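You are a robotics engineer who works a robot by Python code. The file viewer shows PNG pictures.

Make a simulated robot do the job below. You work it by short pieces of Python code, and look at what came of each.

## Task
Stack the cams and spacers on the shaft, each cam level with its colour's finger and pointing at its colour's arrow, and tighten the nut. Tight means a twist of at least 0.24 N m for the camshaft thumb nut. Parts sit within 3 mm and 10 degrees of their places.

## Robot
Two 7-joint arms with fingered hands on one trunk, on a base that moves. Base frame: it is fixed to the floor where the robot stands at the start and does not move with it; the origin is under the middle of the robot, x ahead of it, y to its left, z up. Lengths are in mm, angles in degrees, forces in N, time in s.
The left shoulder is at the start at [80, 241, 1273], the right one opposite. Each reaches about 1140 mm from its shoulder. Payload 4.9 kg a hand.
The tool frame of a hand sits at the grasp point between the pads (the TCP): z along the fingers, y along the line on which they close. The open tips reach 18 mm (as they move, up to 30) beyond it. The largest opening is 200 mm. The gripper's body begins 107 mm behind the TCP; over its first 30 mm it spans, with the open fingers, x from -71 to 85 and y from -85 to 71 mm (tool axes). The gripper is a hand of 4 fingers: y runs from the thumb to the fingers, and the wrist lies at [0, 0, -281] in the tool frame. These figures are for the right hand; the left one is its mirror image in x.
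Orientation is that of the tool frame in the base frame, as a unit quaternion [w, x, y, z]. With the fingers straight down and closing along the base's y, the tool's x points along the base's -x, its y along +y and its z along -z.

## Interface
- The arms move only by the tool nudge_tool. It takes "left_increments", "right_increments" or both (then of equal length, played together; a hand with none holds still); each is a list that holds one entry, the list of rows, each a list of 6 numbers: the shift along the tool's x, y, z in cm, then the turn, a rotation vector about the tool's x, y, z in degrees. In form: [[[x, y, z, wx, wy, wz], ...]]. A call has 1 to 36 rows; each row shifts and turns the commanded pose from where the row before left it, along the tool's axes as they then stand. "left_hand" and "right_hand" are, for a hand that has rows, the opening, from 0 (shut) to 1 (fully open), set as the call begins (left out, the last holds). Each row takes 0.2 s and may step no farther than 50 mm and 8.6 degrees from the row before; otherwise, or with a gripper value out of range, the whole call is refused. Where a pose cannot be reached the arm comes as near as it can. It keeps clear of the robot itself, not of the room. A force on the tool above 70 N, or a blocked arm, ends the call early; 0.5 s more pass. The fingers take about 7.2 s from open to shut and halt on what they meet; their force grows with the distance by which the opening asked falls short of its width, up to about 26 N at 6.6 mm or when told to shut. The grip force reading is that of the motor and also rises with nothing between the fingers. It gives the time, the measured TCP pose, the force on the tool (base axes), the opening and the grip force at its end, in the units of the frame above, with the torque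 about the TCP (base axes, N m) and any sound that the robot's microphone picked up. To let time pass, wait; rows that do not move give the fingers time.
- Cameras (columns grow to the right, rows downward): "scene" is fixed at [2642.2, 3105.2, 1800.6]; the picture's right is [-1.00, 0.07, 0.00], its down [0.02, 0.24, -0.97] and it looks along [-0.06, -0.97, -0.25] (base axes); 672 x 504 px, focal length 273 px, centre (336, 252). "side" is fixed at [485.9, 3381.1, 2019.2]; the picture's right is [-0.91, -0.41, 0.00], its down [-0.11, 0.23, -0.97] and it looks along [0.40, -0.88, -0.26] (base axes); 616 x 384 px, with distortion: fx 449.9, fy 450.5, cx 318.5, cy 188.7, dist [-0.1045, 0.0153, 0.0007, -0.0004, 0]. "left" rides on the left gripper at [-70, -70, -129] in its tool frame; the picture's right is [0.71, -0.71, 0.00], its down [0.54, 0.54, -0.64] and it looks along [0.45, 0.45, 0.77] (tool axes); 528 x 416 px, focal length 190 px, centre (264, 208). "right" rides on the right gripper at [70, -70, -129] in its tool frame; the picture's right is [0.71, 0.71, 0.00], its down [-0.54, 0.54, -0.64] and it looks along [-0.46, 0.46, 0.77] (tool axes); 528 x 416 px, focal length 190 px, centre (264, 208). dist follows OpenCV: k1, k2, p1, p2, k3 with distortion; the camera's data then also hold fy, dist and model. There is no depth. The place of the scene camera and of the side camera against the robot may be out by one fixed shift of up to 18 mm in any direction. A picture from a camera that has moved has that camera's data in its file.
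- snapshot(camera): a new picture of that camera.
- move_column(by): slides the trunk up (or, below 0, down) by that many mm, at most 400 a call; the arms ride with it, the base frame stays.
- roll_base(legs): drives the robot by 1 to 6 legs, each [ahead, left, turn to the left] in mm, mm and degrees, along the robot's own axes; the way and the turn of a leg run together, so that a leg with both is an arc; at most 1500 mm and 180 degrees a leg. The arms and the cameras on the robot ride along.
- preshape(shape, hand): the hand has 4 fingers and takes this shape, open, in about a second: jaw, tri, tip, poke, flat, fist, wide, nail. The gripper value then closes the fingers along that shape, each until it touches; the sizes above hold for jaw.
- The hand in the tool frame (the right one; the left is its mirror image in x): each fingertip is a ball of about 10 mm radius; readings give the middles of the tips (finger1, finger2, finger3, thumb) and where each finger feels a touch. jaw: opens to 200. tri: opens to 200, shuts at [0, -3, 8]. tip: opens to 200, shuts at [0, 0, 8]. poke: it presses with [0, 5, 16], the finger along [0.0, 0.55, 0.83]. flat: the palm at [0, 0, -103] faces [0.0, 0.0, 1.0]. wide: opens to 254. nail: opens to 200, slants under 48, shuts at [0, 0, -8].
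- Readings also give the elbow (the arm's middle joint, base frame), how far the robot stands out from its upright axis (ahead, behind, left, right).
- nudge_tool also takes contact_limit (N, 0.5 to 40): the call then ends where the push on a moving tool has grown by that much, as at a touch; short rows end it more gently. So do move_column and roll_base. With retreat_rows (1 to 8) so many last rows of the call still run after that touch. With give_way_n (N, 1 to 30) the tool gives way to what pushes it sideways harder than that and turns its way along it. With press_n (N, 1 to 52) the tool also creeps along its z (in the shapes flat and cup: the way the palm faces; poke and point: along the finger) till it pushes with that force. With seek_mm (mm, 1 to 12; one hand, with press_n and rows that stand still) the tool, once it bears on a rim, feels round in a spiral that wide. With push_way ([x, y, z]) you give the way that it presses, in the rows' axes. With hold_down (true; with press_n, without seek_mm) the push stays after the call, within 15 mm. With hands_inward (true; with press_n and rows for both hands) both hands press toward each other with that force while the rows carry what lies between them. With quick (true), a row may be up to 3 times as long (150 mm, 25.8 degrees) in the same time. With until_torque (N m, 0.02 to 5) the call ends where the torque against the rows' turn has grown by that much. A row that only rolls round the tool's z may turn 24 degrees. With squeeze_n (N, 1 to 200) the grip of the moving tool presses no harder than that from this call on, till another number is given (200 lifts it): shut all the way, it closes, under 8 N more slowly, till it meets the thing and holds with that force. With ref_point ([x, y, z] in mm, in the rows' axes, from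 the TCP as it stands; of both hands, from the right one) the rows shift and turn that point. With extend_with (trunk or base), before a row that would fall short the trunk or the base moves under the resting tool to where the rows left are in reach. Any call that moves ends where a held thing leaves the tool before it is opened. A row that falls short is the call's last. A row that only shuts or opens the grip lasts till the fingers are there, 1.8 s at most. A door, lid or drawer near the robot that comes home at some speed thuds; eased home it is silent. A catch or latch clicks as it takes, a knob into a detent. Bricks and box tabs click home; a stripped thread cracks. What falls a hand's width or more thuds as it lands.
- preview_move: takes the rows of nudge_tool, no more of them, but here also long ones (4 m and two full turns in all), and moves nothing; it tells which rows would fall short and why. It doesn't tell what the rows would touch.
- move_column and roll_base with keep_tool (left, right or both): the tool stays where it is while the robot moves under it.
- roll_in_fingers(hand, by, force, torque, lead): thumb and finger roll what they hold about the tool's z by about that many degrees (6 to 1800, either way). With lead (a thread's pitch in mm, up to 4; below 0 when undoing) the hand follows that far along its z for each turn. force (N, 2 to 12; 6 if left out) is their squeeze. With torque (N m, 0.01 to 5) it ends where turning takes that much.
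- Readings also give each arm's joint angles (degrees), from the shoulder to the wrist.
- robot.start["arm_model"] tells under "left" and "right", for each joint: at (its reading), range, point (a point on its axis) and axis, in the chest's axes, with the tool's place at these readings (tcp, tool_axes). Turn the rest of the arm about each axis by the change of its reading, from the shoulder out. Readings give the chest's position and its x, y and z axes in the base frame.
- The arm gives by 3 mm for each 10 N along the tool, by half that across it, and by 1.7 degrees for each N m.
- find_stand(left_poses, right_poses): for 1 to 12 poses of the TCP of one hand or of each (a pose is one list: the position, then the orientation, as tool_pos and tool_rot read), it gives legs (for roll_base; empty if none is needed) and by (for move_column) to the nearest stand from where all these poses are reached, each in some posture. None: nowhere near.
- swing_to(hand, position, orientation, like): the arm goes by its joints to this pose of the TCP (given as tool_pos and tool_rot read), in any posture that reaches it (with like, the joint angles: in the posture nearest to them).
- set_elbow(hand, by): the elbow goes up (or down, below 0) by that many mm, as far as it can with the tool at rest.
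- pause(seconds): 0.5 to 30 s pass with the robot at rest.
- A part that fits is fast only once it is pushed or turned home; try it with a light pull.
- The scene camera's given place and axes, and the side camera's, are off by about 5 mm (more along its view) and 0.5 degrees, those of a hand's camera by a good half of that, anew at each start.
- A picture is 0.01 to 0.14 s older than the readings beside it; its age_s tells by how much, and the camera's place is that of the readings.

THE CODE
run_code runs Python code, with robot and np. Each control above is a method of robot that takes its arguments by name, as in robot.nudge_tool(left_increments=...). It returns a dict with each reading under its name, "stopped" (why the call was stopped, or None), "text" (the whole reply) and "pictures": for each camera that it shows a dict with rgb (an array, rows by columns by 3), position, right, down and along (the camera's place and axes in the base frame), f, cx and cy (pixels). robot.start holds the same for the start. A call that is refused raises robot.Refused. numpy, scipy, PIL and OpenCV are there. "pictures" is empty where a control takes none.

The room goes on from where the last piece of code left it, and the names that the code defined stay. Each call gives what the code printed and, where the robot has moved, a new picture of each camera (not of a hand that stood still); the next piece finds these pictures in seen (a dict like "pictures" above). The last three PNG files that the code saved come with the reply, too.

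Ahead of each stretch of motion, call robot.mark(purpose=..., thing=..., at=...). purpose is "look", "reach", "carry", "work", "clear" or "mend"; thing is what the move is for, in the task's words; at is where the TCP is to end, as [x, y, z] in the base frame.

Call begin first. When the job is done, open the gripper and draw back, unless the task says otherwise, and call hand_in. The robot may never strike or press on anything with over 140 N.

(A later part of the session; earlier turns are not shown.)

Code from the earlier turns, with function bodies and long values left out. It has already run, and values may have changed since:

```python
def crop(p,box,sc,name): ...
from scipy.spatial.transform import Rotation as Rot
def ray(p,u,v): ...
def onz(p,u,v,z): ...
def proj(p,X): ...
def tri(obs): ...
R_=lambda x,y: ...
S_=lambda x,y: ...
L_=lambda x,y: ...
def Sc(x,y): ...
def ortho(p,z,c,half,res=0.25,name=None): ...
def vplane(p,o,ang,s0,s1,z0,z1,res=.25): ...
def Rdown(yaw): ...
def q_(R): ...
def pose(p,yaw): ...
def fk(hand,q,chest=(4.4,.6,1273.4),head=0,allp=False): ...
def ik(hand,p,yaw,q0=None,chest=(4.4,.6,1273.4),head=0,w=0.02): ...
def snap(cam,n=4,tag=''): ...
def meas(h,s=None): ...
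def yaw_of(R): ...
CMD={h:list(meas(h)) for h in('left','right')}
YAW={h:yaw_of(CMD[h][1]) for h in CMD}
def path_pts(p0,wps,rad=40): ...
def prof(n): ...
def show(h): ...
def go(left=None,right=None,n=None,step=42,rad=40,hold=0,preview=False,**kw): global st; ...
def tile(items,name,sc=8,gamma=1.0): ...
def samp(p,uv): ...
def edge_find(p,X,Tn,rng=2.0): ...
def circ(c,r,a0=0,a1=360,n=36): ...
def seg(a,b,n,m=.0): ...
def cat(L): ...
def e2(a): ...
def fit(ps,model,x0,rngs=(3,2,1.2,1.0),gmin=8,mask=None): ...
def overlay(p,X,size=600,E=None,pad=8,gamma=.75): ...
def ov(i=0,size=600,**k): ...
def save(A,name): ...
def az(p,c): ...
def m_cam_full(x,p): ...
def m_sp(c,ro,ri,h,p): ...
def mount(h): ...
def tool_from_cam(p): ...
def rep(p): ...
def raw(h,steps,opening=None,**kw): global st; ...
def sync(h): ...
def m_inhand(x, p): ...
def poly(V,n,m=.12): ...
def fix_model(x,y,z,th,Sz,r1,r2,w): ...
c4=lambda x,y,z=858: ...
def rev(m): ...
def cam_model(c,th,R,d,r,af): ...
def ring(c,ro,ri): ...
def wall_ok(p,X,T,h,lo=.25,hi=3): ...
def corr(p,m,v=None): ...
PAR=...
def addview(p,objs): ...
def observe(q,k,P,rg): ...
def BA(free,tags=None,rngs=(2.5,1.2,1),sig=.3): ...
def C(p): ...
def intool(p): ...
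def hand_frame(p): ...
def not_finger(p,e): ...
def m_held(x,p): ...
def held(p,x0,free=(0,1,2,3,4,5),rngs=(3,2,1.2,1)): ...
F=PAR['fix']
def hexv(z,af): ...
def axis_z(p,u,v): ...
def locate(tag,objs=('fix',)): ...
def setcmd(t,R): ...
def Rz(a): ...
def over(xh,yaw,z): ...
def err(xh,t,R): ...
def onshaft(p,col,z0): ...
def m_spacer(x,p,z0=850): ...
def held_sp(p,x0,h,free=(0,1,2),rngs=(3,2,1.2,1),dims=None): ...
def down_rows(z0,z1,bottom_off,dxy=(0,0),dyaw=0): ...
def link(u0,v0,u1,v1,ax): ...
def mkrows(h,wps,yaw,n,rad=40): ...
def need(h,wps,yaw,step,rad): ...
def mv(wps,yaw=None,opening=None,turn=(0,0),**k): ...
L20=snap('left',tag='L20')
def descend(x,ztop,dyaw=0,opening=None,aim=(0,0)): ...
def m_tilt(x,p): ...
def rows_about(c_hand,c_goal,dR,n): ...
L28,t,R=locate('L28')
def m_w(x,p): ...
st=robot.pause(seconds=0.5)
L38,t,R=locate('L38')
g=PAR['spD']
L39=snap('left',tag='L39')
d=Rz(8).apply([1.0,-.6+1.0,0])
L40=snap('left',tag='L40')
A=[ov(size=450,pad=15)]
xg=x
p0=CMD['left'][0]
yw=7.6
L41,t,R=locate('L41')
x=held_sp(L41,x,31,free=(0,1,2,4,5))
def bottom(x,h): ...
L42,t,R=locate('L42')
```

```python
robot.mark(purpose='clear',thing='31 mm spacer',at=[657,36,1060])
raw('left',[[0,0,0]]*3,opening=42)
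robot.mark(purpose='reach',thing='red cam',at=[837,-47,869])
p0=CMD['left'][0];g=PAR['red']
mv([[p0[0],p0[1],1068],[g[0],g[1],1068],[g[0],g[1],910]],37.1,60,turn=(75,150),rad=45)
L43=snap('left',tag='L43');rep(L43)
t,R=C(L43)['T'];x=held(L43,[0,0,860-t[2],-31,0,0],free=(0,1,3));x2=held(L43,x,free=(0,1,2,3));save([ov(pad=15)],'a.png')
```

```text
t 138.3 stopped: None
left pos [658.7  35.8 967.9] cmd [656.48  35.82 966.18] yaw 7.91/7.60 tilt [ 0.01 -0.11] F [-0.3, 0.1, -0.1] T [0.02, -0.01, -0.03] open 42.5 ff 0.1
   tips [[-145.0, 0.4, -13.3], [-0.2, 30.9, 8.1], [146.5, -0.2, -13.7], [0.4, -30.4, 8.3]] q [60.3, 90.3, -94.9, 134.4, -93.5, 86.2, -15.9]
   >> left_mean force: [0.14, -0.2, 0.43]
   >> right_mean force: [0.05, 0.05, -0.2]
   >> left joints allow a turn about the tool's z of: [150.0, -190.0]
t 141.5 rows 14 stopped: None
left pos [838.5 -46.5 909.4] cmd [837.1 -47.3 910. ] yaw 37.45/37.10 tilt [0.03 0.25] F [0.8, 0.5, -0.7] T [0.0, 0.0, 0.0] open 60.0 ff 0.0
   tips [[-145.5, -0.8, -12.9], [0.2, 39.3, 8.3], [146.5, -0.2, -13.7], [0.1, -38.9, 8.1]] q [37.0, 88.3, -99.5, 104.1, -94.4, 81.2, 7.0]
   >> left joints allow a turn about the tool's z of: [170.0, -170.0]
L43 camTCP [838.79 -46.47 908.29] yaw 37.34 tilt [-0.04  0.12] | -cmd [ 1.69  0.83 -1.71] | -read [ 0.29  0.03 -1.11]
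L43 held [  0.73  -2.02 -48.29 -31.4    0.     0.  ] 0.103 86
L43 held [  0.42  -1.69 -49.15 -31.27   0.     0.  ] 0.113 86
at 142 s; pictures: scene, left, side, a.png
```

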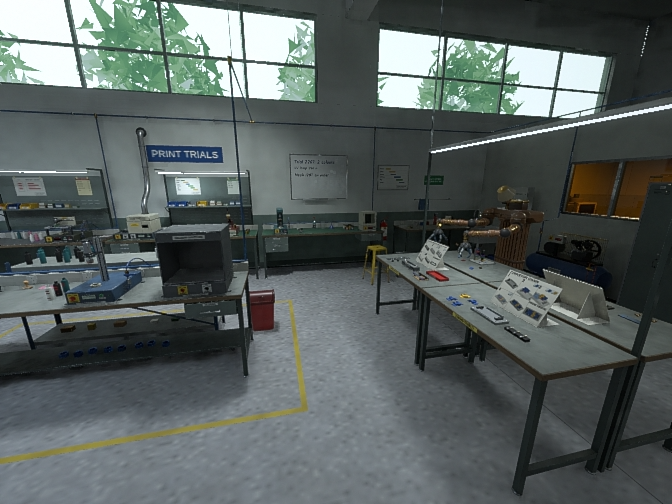

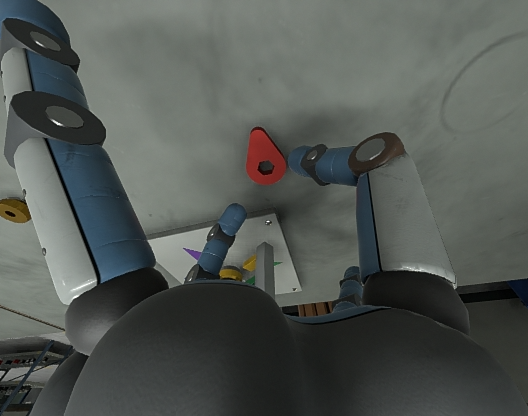

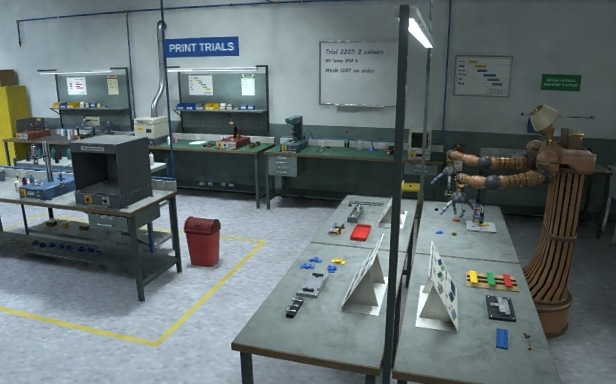

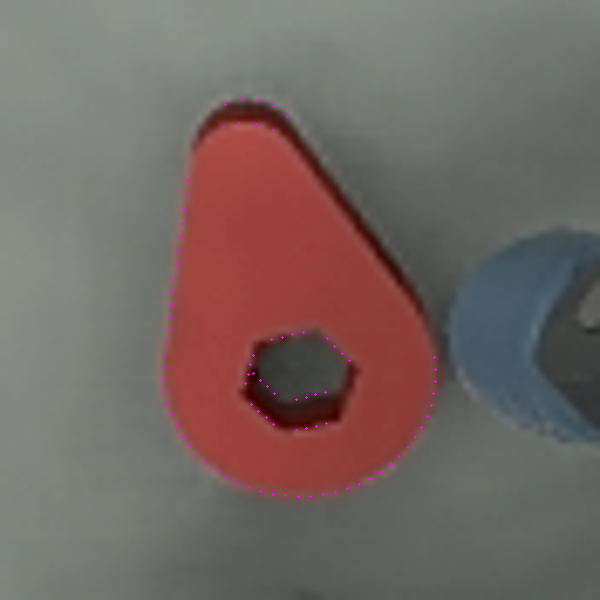

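```python
descend((x+x2)/2,-8.3,opening=54,aim=(0,-1.2))
assert CMD['left'][0][2]<873
raw('left',[[0,0,0]]*5,opening=28,squeeze_n=7)
L44=snap('left',tag='L44');rep(L44);x=held(L44,[0,-1.2,-8.7,-31.3,0,0]);save([ov(pad=15)],'a.png')
p0=CMD['left'][0];yw=F[3]+210-360-x[3];a=[[p0[0],p0[1],1066],over(x,yw,1066),over(x,yw,1040)]
mv(a,yw,turn=(172,8),rad=40,preview=True)
```

```text
t 144.0 stopped: None
left pos [841.1 -46.9 870.2] cmd [837.95 -47.48 869.58] yaw 37.45/37.10 tilt [0.07 0.15] F [-0.9, -0.7, 1.8] T [-0.03, -0.02, 0.0] open 52.5 ff 0.1
   tips [[-145.5, -0.8, -12.9], [0.2, 36.8, 8.4], [146.5, -0.2, -13.7], [0.8, -36.5, 7.5]] q [36.6, 85.9, -102.4, 102.6, -97.3, 78.9, 6.6]
   >> left_touch: [-, -, -, [1.4, -37.4, 19.3]]
   >> left joints allow a turn about the tool's z of: [170.0, -170.0]
t 145.6 stopped: None
left pos [840.6 -45.8 868.7] cmd [837.95 -47.48 869.58] yaw 37.45/37.10 tilt [0.03 0.25] F [0.3, 0.1, -0.4] T [-0.01, -0.05, 0.03] open 39.6 ff 6.7
   tips [[-122.1, 0.2, 4.2], [-0.5, 29.0, 8.0], [119.3, 0.2, 3.9], [0.2, -27.9, 7.5]] q [36.6, 85.8, -102.4, 102.6, -97.3, 78.9, 6.6]
   >> left_mean force: [0.04, -0.04, 0.97]
   >> left_touch: [-, [1.4, 22.1, 8.6], -, [-1.4, -21.0, 9.4]]
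   >> right_mean force: [0.07, -0.09, -0.1]
   >> left joints allow a turn about the tool's z of: [170.0, -170.0]
L44 camTCP [839.74 -44.81 868.65] yaw 37.37 tilt [0.17 0.17] | -cmd [ 1.79  2.67 -0.93] | -read [-0.86  0.99 -0.05]
L44 held [ -1.05  -0.52  -8.97 -30.34  -0.02   1.08] 0.109 104
every row is in reach
left fingertips at the last pose, as now bent (base frame): [[616.0, -79.0, 1036.0], [686.0, 25.0, 1032.0], [701.0, 146.0, 1036.0], [633.0, 45.0, 1032.0]]
at 146 s; pictures: scene, left, side, a.png
```

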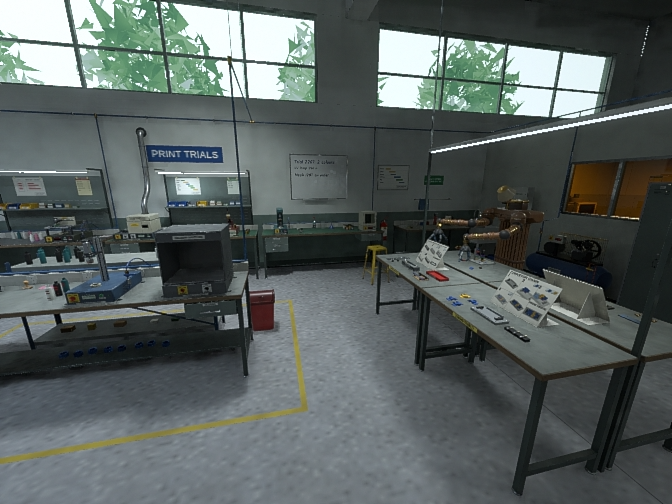

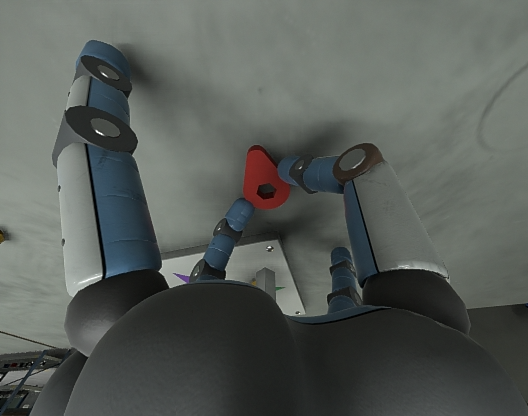

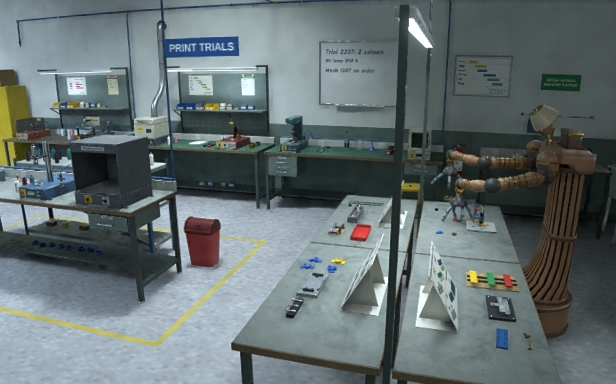

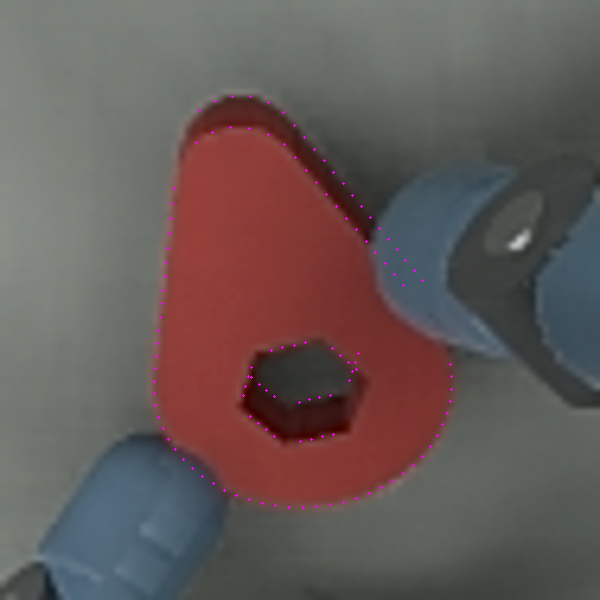

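```python
robot.mark(purpose='carry',thing='red cam',at=[657,35,988])
mv(a,yw,turn=(172,8),rad=40)
L45,t,R=locate('L45');x=held(L45,x);print('err',err(x,t,R),err(bottom(x,10),t,R),'nose',yaw_of(R)+x[3],F[3]-150);save([ov(pad=25)],'a.png')
```

```text
t 151.3 rows 26 stopped: None
left pos [ 658.7   35.2 1039.9] cmd [ 656.78   34.24 1040.  ] yaw -110.62/-110.95 tilt [-0.41 -0.01] F [0.1, -0.2, 0.1] T [-0.01, -0.01, 0.03] open 39.5 ff 7.2
   tips [[-115.6, 0.1, 5.6], [-1.9, 28.3, 7.9], [115.9, 0.4, 5.6], [0.2, -27.9, 7.5]] q [59.7, 89.5, -82.0, 134.0, -84.8, 96.3, -134.1]
   >> left_touch: [-, [0.7, 21.5, 8.9], -, [-1.0, -21.0, 9.2]]
   >> left joints allow a turn about the tool's z of: [30.0, -310.0]
vL45 [ 1.33 -1.41 -0.54 -0.06 -0.06  0.01] +- [0.22 0.23 0.2  0.07 0.07 0.04]
med 0.10869587525408778 154
L45 TCP [ 659.71   34.44 1038.94] yaw -110.60 tilt [-0.23  0.  ]
L45 held [ -0.68  -0.14  -9.66 -32.17   0.82   0.49] 0.125 101
err [   3.11   -0.27 1029.28] [   3.2    -0.17 1019.28] nose -142.76714304025677 -141.29399831355317
at 151 s; pictures: scene, left, side, a.png
```

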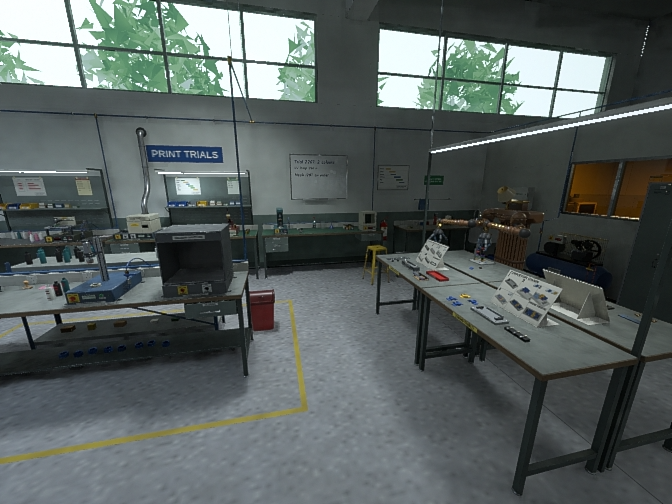

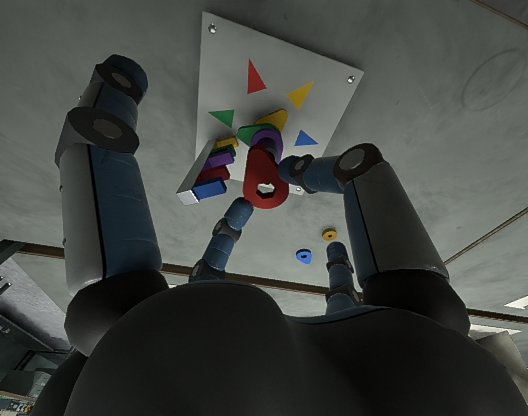

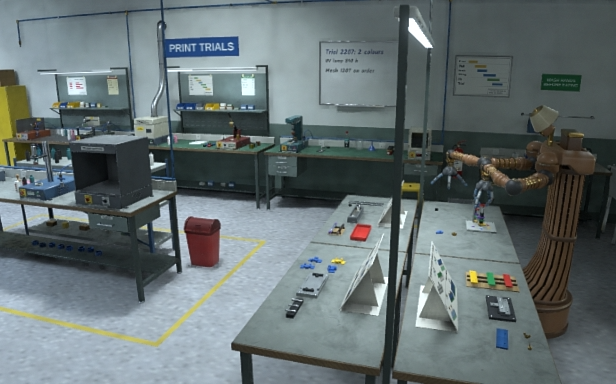

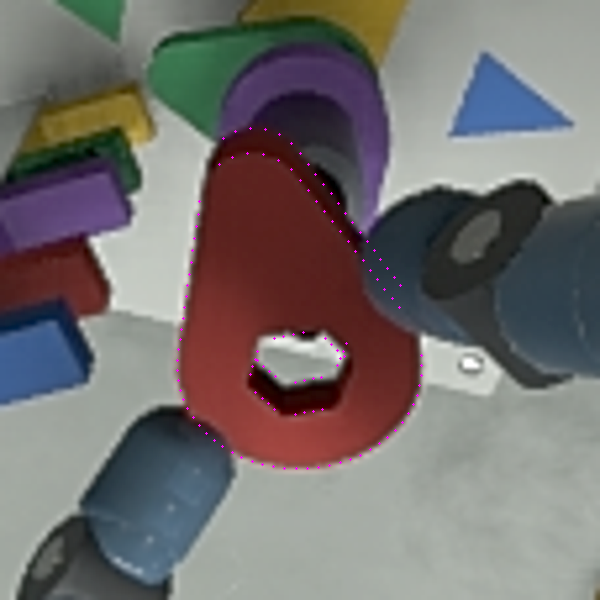

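```python
raw('left',down_rows(t[2],989,x[2]-10,(-2.9,.2),1.2),contact_limit=5)
L46,t,R=locate('L46');x=held(L46,x);print('top',err(x,t,R),'nose',yaw_of(R)+x[3])
crop(L46,(80,0,450,330),3,'a.png')
```

```text
t 154.3 stopped: None
left pos [656.4  35.7 988.9] cmd [653.88  34.44 990.06] yaw -109.79/-109.75 tilt [-0.32  0.06] F [0.3, -1.4, 1.0] T [0.0, 0.0, 0.01] open 37.9 ff 7.5
   tips [[-115.6, 0.1, 5.6], [0.0, 28.2, 8.4], [115.9, 0.4, 5.6], [-0.5, -29.1, 8.3]] q [60.3, 85.9, -87.9, 134.7, -91.4, 94.5, -133.4]
   >> left_touch: [-, [1.0, 21.2, 8.8], -, [-0.7, -21.1, 10.1]]
   >> left joints allow a turn about the tool's z of: [30.0, -300.0]
vL46 [-0.24 -1.56  0.3  -0.04  0.02 -0.04] +- [0.16 0.17 0.16 0.07 0.07 0.04]
med 0.11612274557587864 146
L46 TCP [657.69  34.51 990.56] yaw -109.63 tilt [-0.31 -0.02]
L46 held [ -0.92  -0.91 -10.24 -30.79  -0.6    1.29] 0.184 89
top [  0.41   0.28 980.32] nose -140.42793382487562
at 154 s; pictures: scene, left, side, a.png
```

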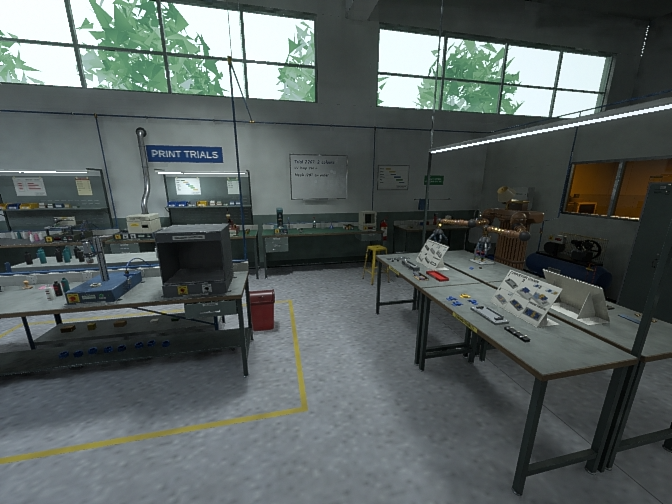

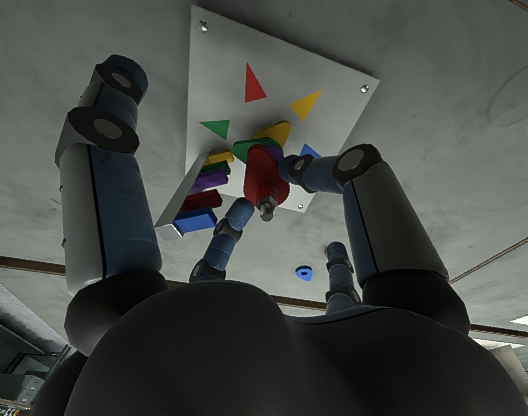

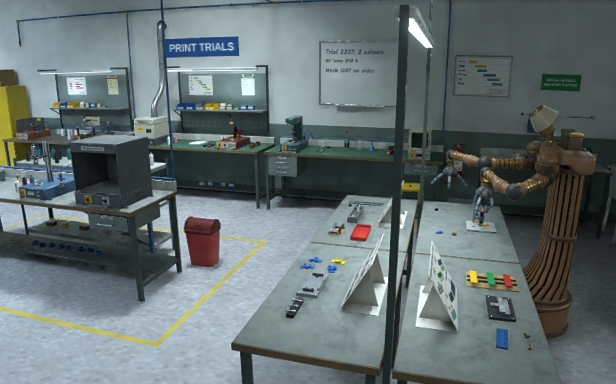

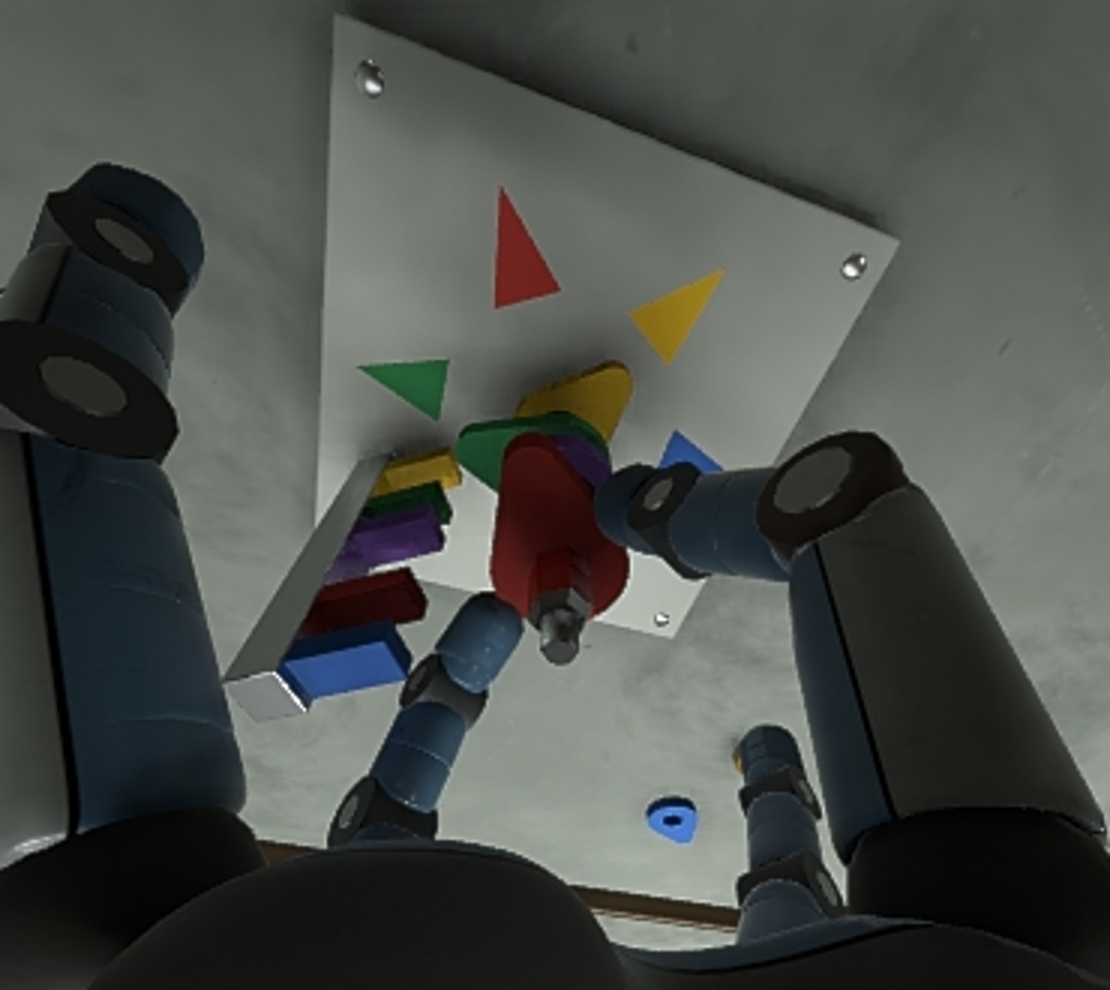

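```python
robot.mark(purpose='clear',thing='red cam',at=[657,35,1060])
raw('left',[[0,0,-.8],[0,0,0],[0,0,0]],opening=51)
L47,t,R=locate('L47');x=held(L47,x);print('red top',err(x,t,R),'nose',yaw_of(R)+x[3])
robot.mark(purpose='reach',thing='17 mm spacer',at=[1036,-243,870])
p0=CMD['left'][0];g=PAR['spB'];a=[[p0[0],p0[1],1070],[900,-135,1062],[g[0],g[1],970],[g[0],g[1],905]]
mv(a,-45,50,turn=(65,60),rad=50,preview=True)
mv(a,-45,50,turn=(65,60),rad=50)
L48=snap('left',tag='L48');rep(L48)
t,R=C(L48)['T'];x=held_sp(L48,[0,0,867-t[2],0,0,0],17,free=(0,1),rngs=(4,3,2,1.2,1));x2=held_sp(L48,x,17);save([ov(pad=15)],'a.png')
```

```text
t 155.8 stopped: None
left pos [656.4  36.4 989. ] cmd [653.88  34.44 989.26] yaw -109.54/-109.75 tilt [-0.41 -0.01] F [-0.5, -0.2, 0.0] T [-0.02, 0.02, 0.01] open 50.4 ff 0.0
   tips [[-145.3, 0.4, -13.0], [-0.3, 34.8, 8.4], [145.8, 0.5, -13.0], [0.0, -34.5, 7.8]] q [60.3, 85.9, -88.0, 134.8, -91.5, 94.5, -133.3]
   >> left_mean force: [-0.08, 0.08, 0.23]
   >> right_mean force: [-0.1, 0.04, -0.19]
   >> left joints allow a turn about the tool's z of: [30.0, -300.0]
vL47 [-0.04 -1.32  0.51 -0.02 -0.04  0.04] +- [0.16 0.17 0.16 0.07 0.07 0.04]
med 0.19095227382681032 137
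L47 TCP [657.68  34.72 989.16] yaw -109.67 tilt [-0.34  0.02]
L47 held [ -0.72  -0.44 -11.4  -29.76   0.98   1.06] 0.106 98
red top [  0.77   0.14 977.76] nose -139.42670103224333
every row is in reach
left fingertips at the last pose, as now bent (base frame): [[1144.0, -342.0, 918.0], [1064.0, -215.0, 897.0], [936.0, -137.0, 918.0], [1015.0, -265.0, 897.0]]
t 160.9 rows 20 stopped: None
left pos [1040.3 -240.7  905.7] cmd [1035.95 -242.89  905.  ] yaw -44.41/-45.00 tilt [-0.11  0.04] F [-0.5, 0.3, 0.2] T [0.01, 0.0, -0.01] open 50.8 ff 0.0
   tips [[-144.0, -0.3, -11.3], [-0.3, 34.8, 8.4], [145.8, 0.5, -13.0], [0.0, -34.5, 7.8]] q [-2.8, 84.9, -92.6, 45.3, -92.0, 84.4, -94.2]
   >> left joints allow a turn about the tool's z of: [70.0, -270.0]
L48 camTCP [1039.65 -239.78  904.95] yaw -44.54 tilt [-0.08  0.14] | -cmd [ 3.7   3.12 -0.05] | -read [-0.65  0.92 -0.75]
L48 held [ -0.73   0.77 -37.95   0.     0.     0.  ] 0.479 34
L48 held [-15.98  12.75 -73.92   0.     0.     0.  ] 0.325 39
at 161 s; pictures: scene, left, side, a.png
```

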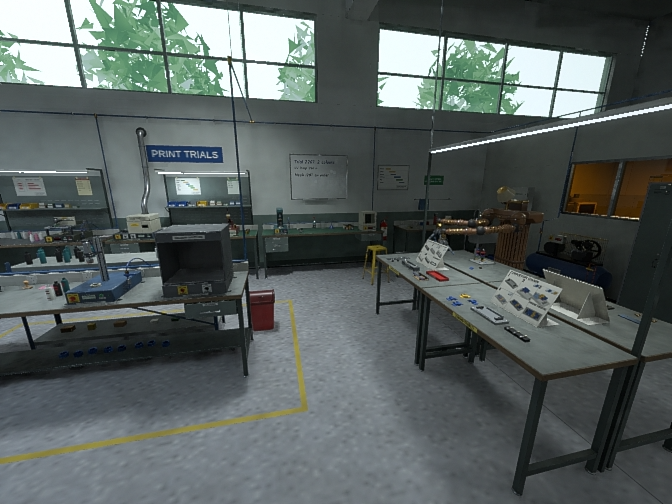

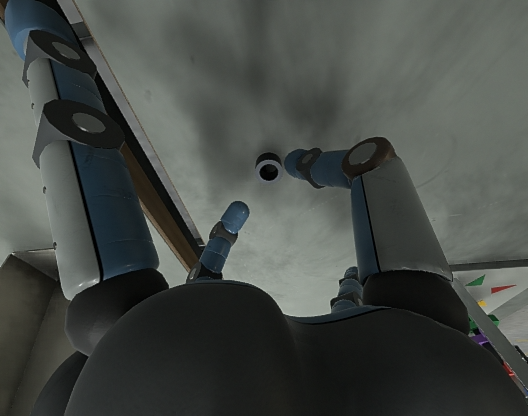

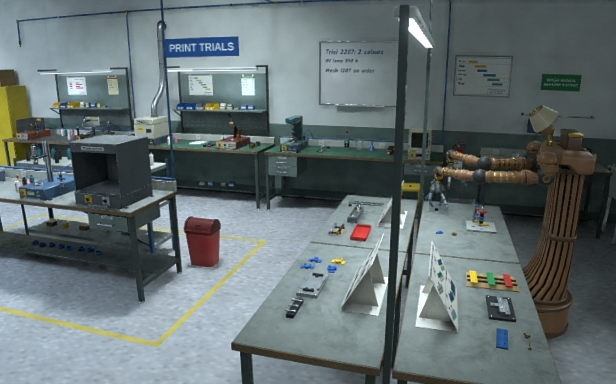

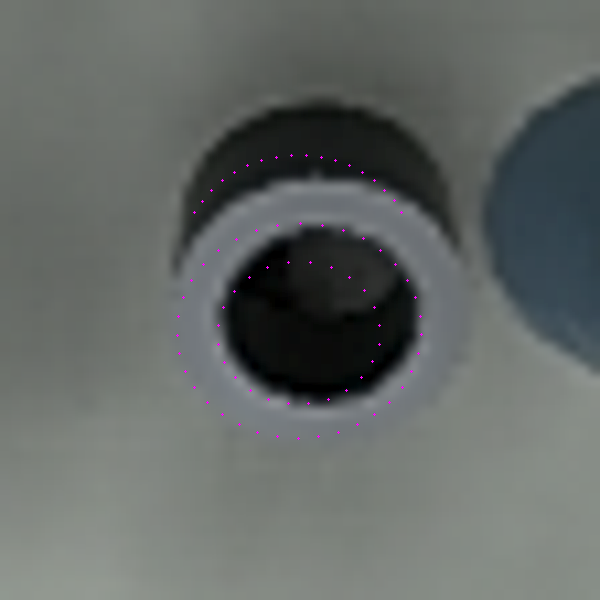

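```python
c=onz(hand_frame(L48),268.7,172.3,867-t[2]);x=held_sp(L48,[*c,0,0,0],17,free=(0,1),rngs=(2,1.2,1));x2=held_sp(L48,x,17,rngs=(1.2,1));A=[ov(size=450,pad=15)]
assert abs(x2[2]-x[2])<2.5
setcmd(t,R)
d=Rz(YAW['left']).apply([(x[0]+x2[0])/2,(x[1]+x2[1])/2+1.0,0]);mv([t+d+[0,0,-14],t+d+[0,0,871.5-t[2]]],None,42,step=10,rad=10)
raw('left',[[0,0,0]]*4,opening=16,squeeze_n=8)
L49=snap('left',tag='L49');rep(L49);x=held_sp(L49,[0,-1,867-C(L49)['T'][0][2],0,0,0],17,rngs=(2,1.2,1));x=held_sp(L49,x,17,free=(0,1,2,4,5),rngs=(1.2,1));A.append(ov(size=450,pad=15));xg=x;save(A,'a.png')
```

```text
L48 held [ -1.07  -4.33 -37.95   0.     0.     0.  ] 0.192 69
L48 held [ -1.06  -4.34 -37.91   0.     0.     0.  ] 0.14 69
t 162.4 rows 6 stopped: None
left pos [1037.5 -242.   871.6] cmd [1036.56 -241.41  871.5 ] yaw -44.41/-44.54 tilt [-0.15 -0.06] F [0.1, -1.2, -1.0] T [-0.02, -0.04, 0.01] open 41.1 ff 0.1
   tips [[-145.3, 0.2, -12.7], [0.2, 29.6, 8.1], [144.6, -0.3, -10.9], [0.2, -31.7, 8.2]] q [-3.3, 82.8, -93.5, 44.5, -92.8, 82.3, -94.3]
   >> left joints allow a turn about the tool's z of: [70.0, -270.0]
t 164.1 stopped: None
left pos [1036.6 -241.   870.4] cmd [1036.56 -241.41  871.5 ] yaw -44.41/-44.54 tilt [-0.15 -0.06] F [0.4, -0.2, 0.2] T [0.0, -0.02, -0.02] open 25.6 ff 7.7
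   tips [[-119.0, 0.1, 5.5], [0.1, 21.1, 6.8], [120.3, 0.4, 4.2], [-0.2, -21.5, 8.0]] q [-3.1, 82.7, -93.5, 44.7, -92.8, 82.3, -94.3]
   >> left_mean force: [-0.16, -0.04, 0.24]
   >> left_touch: [-, [-1.8, 13.7, 6.6], -, [-0.4, -13.7, 7.4]]
   >> right_mean force: [0.05, 0.03, 0.11]
   >> left joints allow a turn about the tool's z of: [70.0, -270.0]
L49 camTCP [1035.56 -239.94  871.24] yaw -44.51 tilt [-0.06  0.02] | -cmd [-1.    1.46 -0.26] | -read [-1.04  1.06  0.84]
L49 held [ 1.89 -1.15 -2.2   0.    0.    0.  ] 0.109 46
L49 held [ 1.83 -1.13 -2.37  0.    0.29  0.82] 0.092 43
at 164 s; pictures: scene, left, side, a.png
```

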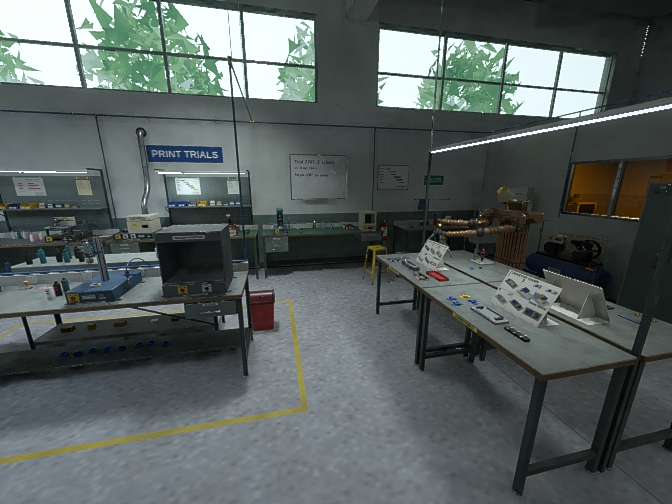

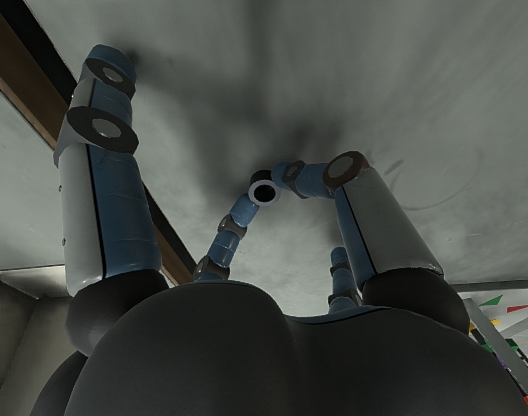

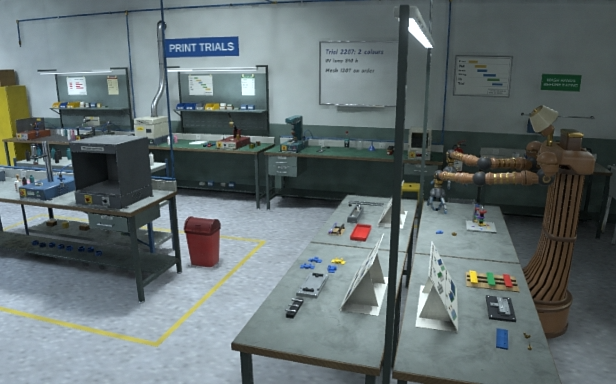

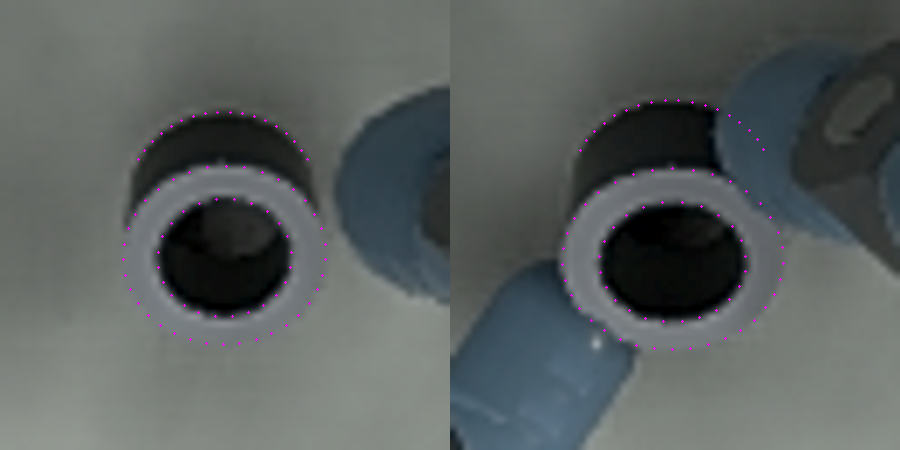

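```python
robot.mark(purpose='carry',thing='17 mm spacer',at=[655,36,998])
p0=CMD['left'][0];yw=7.6
mv([[p0[0],p0[1],975],[900,-140,1066],over(x,yw,1066),over(x,yw,1042)],yw,turn=(50,20),rad=60)
L50,t,R=locate('L50');x=held_sp(L50,x,17,free=(0,1,2,4,5),rngs=(2,1.2,1));save([ov(pad=20)],'a.png')
print('err top',err(x,t,R),'bottom',err(bottom(x,17),t,R),'| as gripped',err(xg,t,R),err(bottom(xg,17),t,R))
```

```text
t 169.1 rows 19 stopped: None
left pos [ 654.1   38.5 1040.8] cmd [ 654.71   36.28 1042.  ] yaw 7.57/7.60 tilt [-0.21 -0.24] F [-0.7, -0.3, 0.3] T [-0.03, -0.02, 0.02] open 25.6 ff 7.8
   tips [[-117.1, -0.5, 5.9], [0.1, 21.1, 6.8], [114.8, 0.0, 5.6], [-0.2, -21.5, 8.0]] q [60.9, 92.2, -83.1, 134.7, -83.7, 93.2, -16.5]
   >> left_touch: [-, [-2.0, 14.4, 7.0], -, [1.7, -13.6, 6.8]]
   >> left joints allow a turn about the tool's z of: [150.0, -190.0]
vL50 [-1.33 -0.03 -0.5   0.05  0.06  0.06] +- [0.23 0.23 0.18 0.07 0.07 0.04]
med 0.1092047193436446 142
L50 TCP [ 652.8    38.49 1039.86] yaw 7.50 tilt [-0.23 -0.21]
L50 held [ 1.33 -0.84 -3.56  0.    0.2   1.88] 0.207 54
err top [  -2.46    2.42 1036.3 ] bottom [  -2.66    2.9  1019.3 ] | as gripped [  -1.92    2.19 1037.48] [  -2.11    2.36 1020.49]
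at 169 s; pictures: scene, left, side, a.png
```

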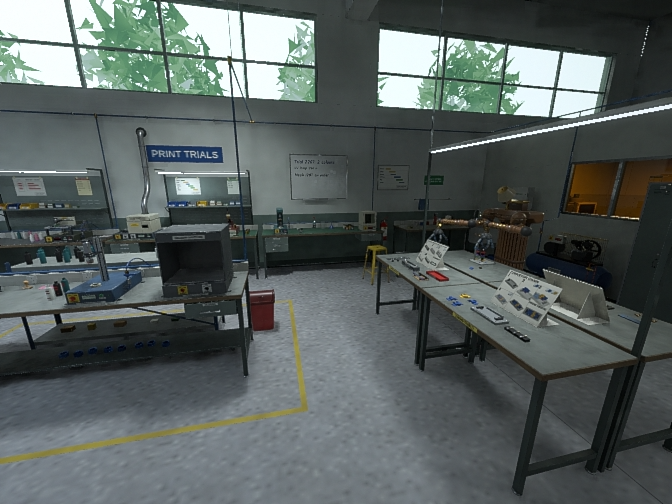

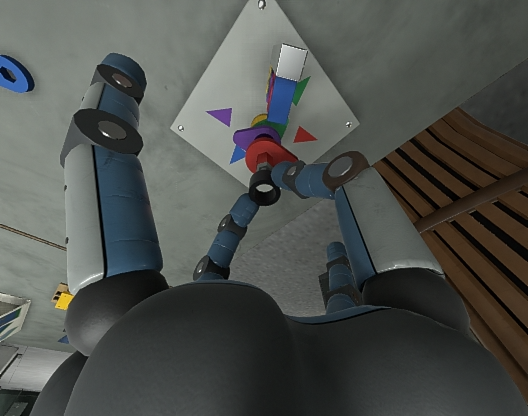

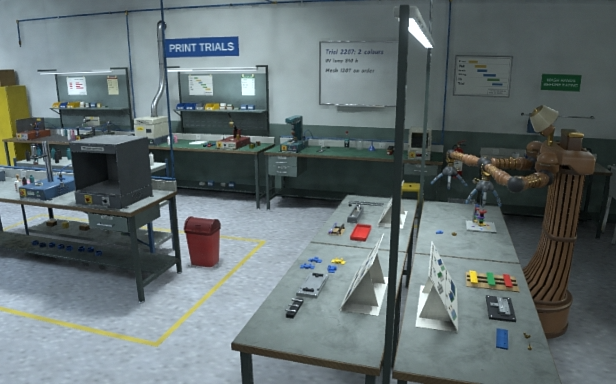

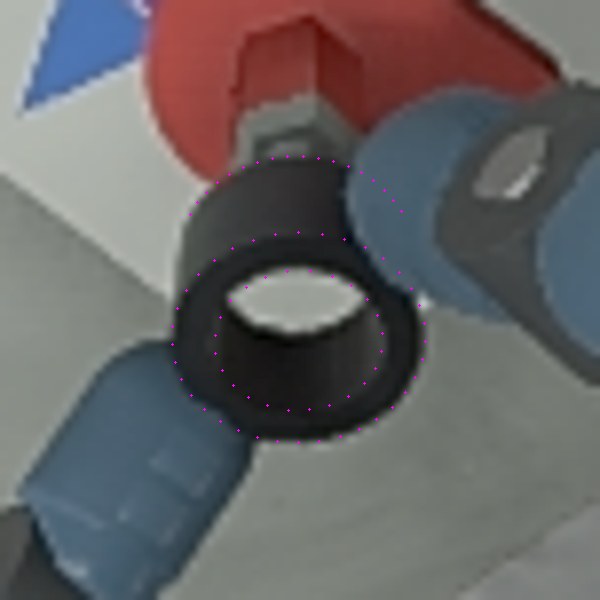

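```python
raw('left',down_rows(t[2],999,x[2]-17,(2.3,-2.5)),contact_limit=5)
L51,t,R=locate('L51');print('top',err(x,t,R))
crop(L51,(160,80,380,260),5,'a.png')
for p,u,v in [(L41,21,74),(L28,40,243),(L20,247,263)]:
    q=C(p);r=fit(q,lambda x,p:cam_model([x[0],x[1],860],x[2],*PAR['cs']),[*onz(q,u,v,860)[:2],53],rngs=(3,2,1,1));print('blue',r)
PAR['blue']=r[0]
```

```text
t 171.7 stopped: None
left pos [ 657.    35.4 1000.6] cmd [ 657.01   33.78 1001.14] yaw 7.57/7.60 tilt [-0.21 -0.36] F [0.8, 0.3, 0.4] T [0.01, -0.02, 0.04] open 25.6 ff 7.9
   tips [[-117.1, -0.5, 5.9], [-0.7, 21.8, 7.6], [114.8, 0.0, 5.6], [0.7, -21.2, 7.1]] q [60.6, 89.8, -88.2, 134.7, -88.9, 91.3, -16.4]
   >> left_touch: [-, [-2.2, 13.7, 6.9], -, [0.7, -13.5, 7.4]]
   >> left joints allow a turn about the tool's z of: [150.0, -190.0]
vL51 [ 0.06 -0.41  0.44  0.05  0.02  0.04] +- [0.19 0.19 0.16 0.07 0.07 0.04]
med 0.11944375600447049 137
L51 TCP [ 655.99   35.94 1001.08] yaw 7.51 tilt [-0.22 -0.18]
top [  0.73  -0.13 997.51]
blue (array([918.07, 267.83,  49.19]), 0.099, 76)
blue (array([918.15, 267.75,  50.15]), 0.102, 99)
blue (array([917.27, 267.56,  49.8 ]), 0.099, 98)
at 172 s; pictures: scene, left, side, a.png
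```

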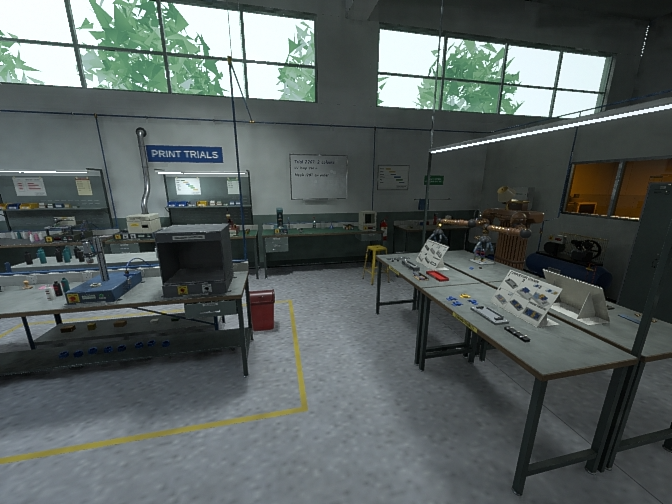

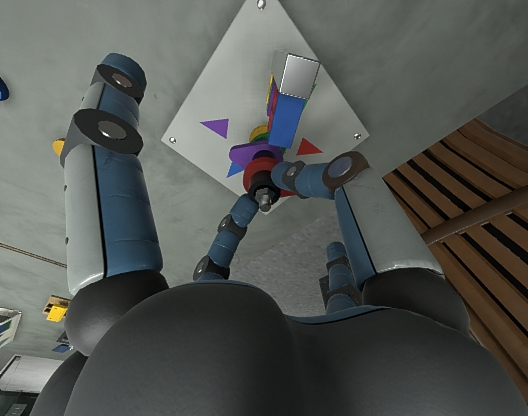

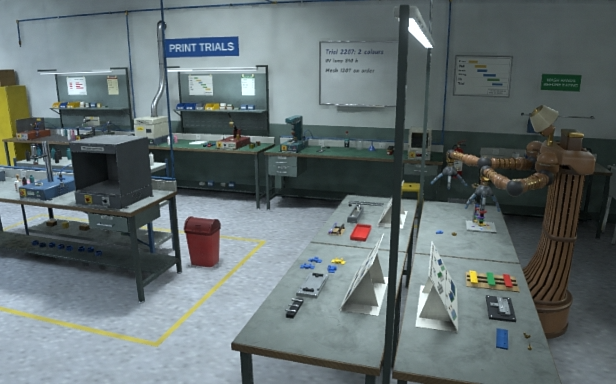

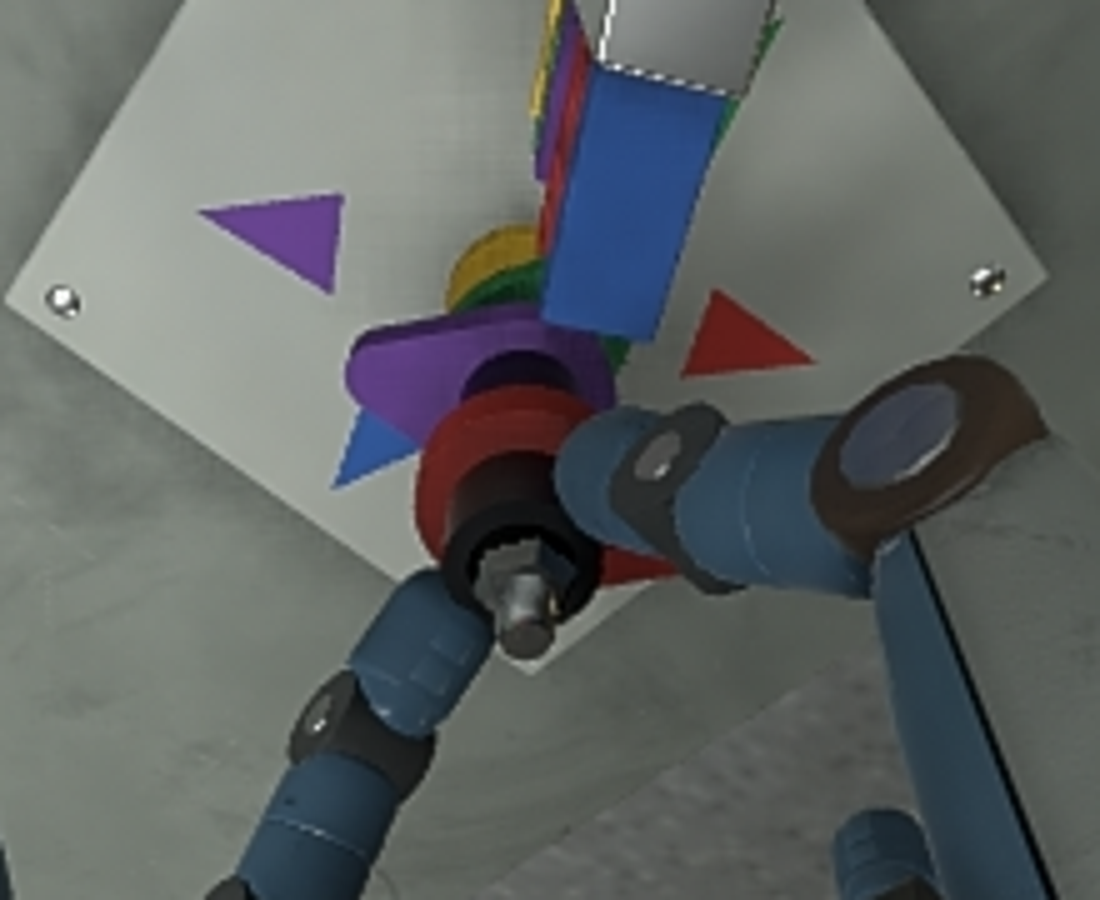

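```python
robot.mark(purpose='clear',thing='17 mm spacer',at=[656,36,1060])
raw('left',[[0,0,-1.5],[0,0,0],[0,0,0]],opening=42)
L52,t,R=locate('L52');x=held_sp(L52,[x[0],x[1],995-t[2],0,0,0],17,rngs=(2,1.2,1));print('spacer top',err(x,t,R));A=[ov(pad=15)]
setcmd(t,R)
robot.mark(purpose='reach',thing='blue cam',at=[918,268,869])
g=[918,267.7]
mv([[t[0],t[1],1066],[830,190,1058],[g[0],g[1],970],[g[0],g[1],900]],29.8,60,turn=(50,50),rad=50)
L53=snap('left',tag='L53');rep(L53)
t,R=C(L53)['T'];d=Rz(-29.8).apply([g[0]-t[0],g[1]-t[1],0]);x=held(L53,[d[0],d[1],860-t[2],20,0,0],free=(0,1,3));x2=held(L53,x,free=(0,1,2,3));save(A+[ov(pad=15)],'a.png')
```

```text
t 172.7 stopped: None
left pos [657.5  35.9 997.3] cmd [657.01  33.78 999.64] yaw 7.57/7.60 tilt [-0.1  -0.24] F [0.2, -0.2, -0.6] T [-0.01, 0.0, 0.02] open 39.7 ff 0.0
   tips [[-126.9, -0.3, 1.0], [0.0, 28.8, 7.5], [124.8, 0.0, 0.7], [-0.7, -28.8, 8.7]] q [60.5, 89.7, -88.4, 134.7, -89.2, 91.2, -16.3]
   >> left_mean force: [-0.29, 0.09, 0.46]
   >> right_mean force: [-0.08, -0.18, 0.13]
   >> left joints allow a turn about the tool's z of: [150.0, -190.0]
vL52 [-0.46  0.03  1.18  0.06  0.    0.1 ] +- [0.18 0.18 0.15 0.07 0.07 0.04]
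med 0.10715087904905955 135
L52 TCP [655.87  35.52 998.18] yaw 7.54 tilt [-0.22 -0.22]
L52 held [ 0.82  0.06 -4.41  0.    0.    0.  ] 0.146 57
spacer top [ -0.01   0.27 993.77]
t 176.2 rows 15 stopped: None
left pos [921.9 267.3 901.1] cmd [918.  267.7 900. ] yaw 29.43/29.80 tilt [-0.03  0.11] F [-0.1, -0.7, 0.2] T [0.02, -0.03, -0.03] open 61.1 ff 0.1
   tips [[-145.2, 0.0, -12.6], [0.6, 39.1, 8.6], [146.0, 0.7, -13.2], [0.0, -40.1, 7.5]] q [50.9, 83.5, -92.8, 76.7, -96.0, 85.4, -42.3]
   >> left joints allow a turn about the tool's z of: [130.0, -220.0]
L53 camTCP [920.5  268.16 901.48] yaw 29.53 tilt [0.11 0.12] | -cmd [2.5  0.46 1.48] | -read [-1.4   0.86  0.38]
L53 held [  0.5    2.36 -41.48  20.6    0.     0.  ] 0.023 32
L53 held [  1.18   1.55 -39.42  20.83   0.     0.  ] 0.027 32
at 176 s; pictures: scene, left, side, a.png
```

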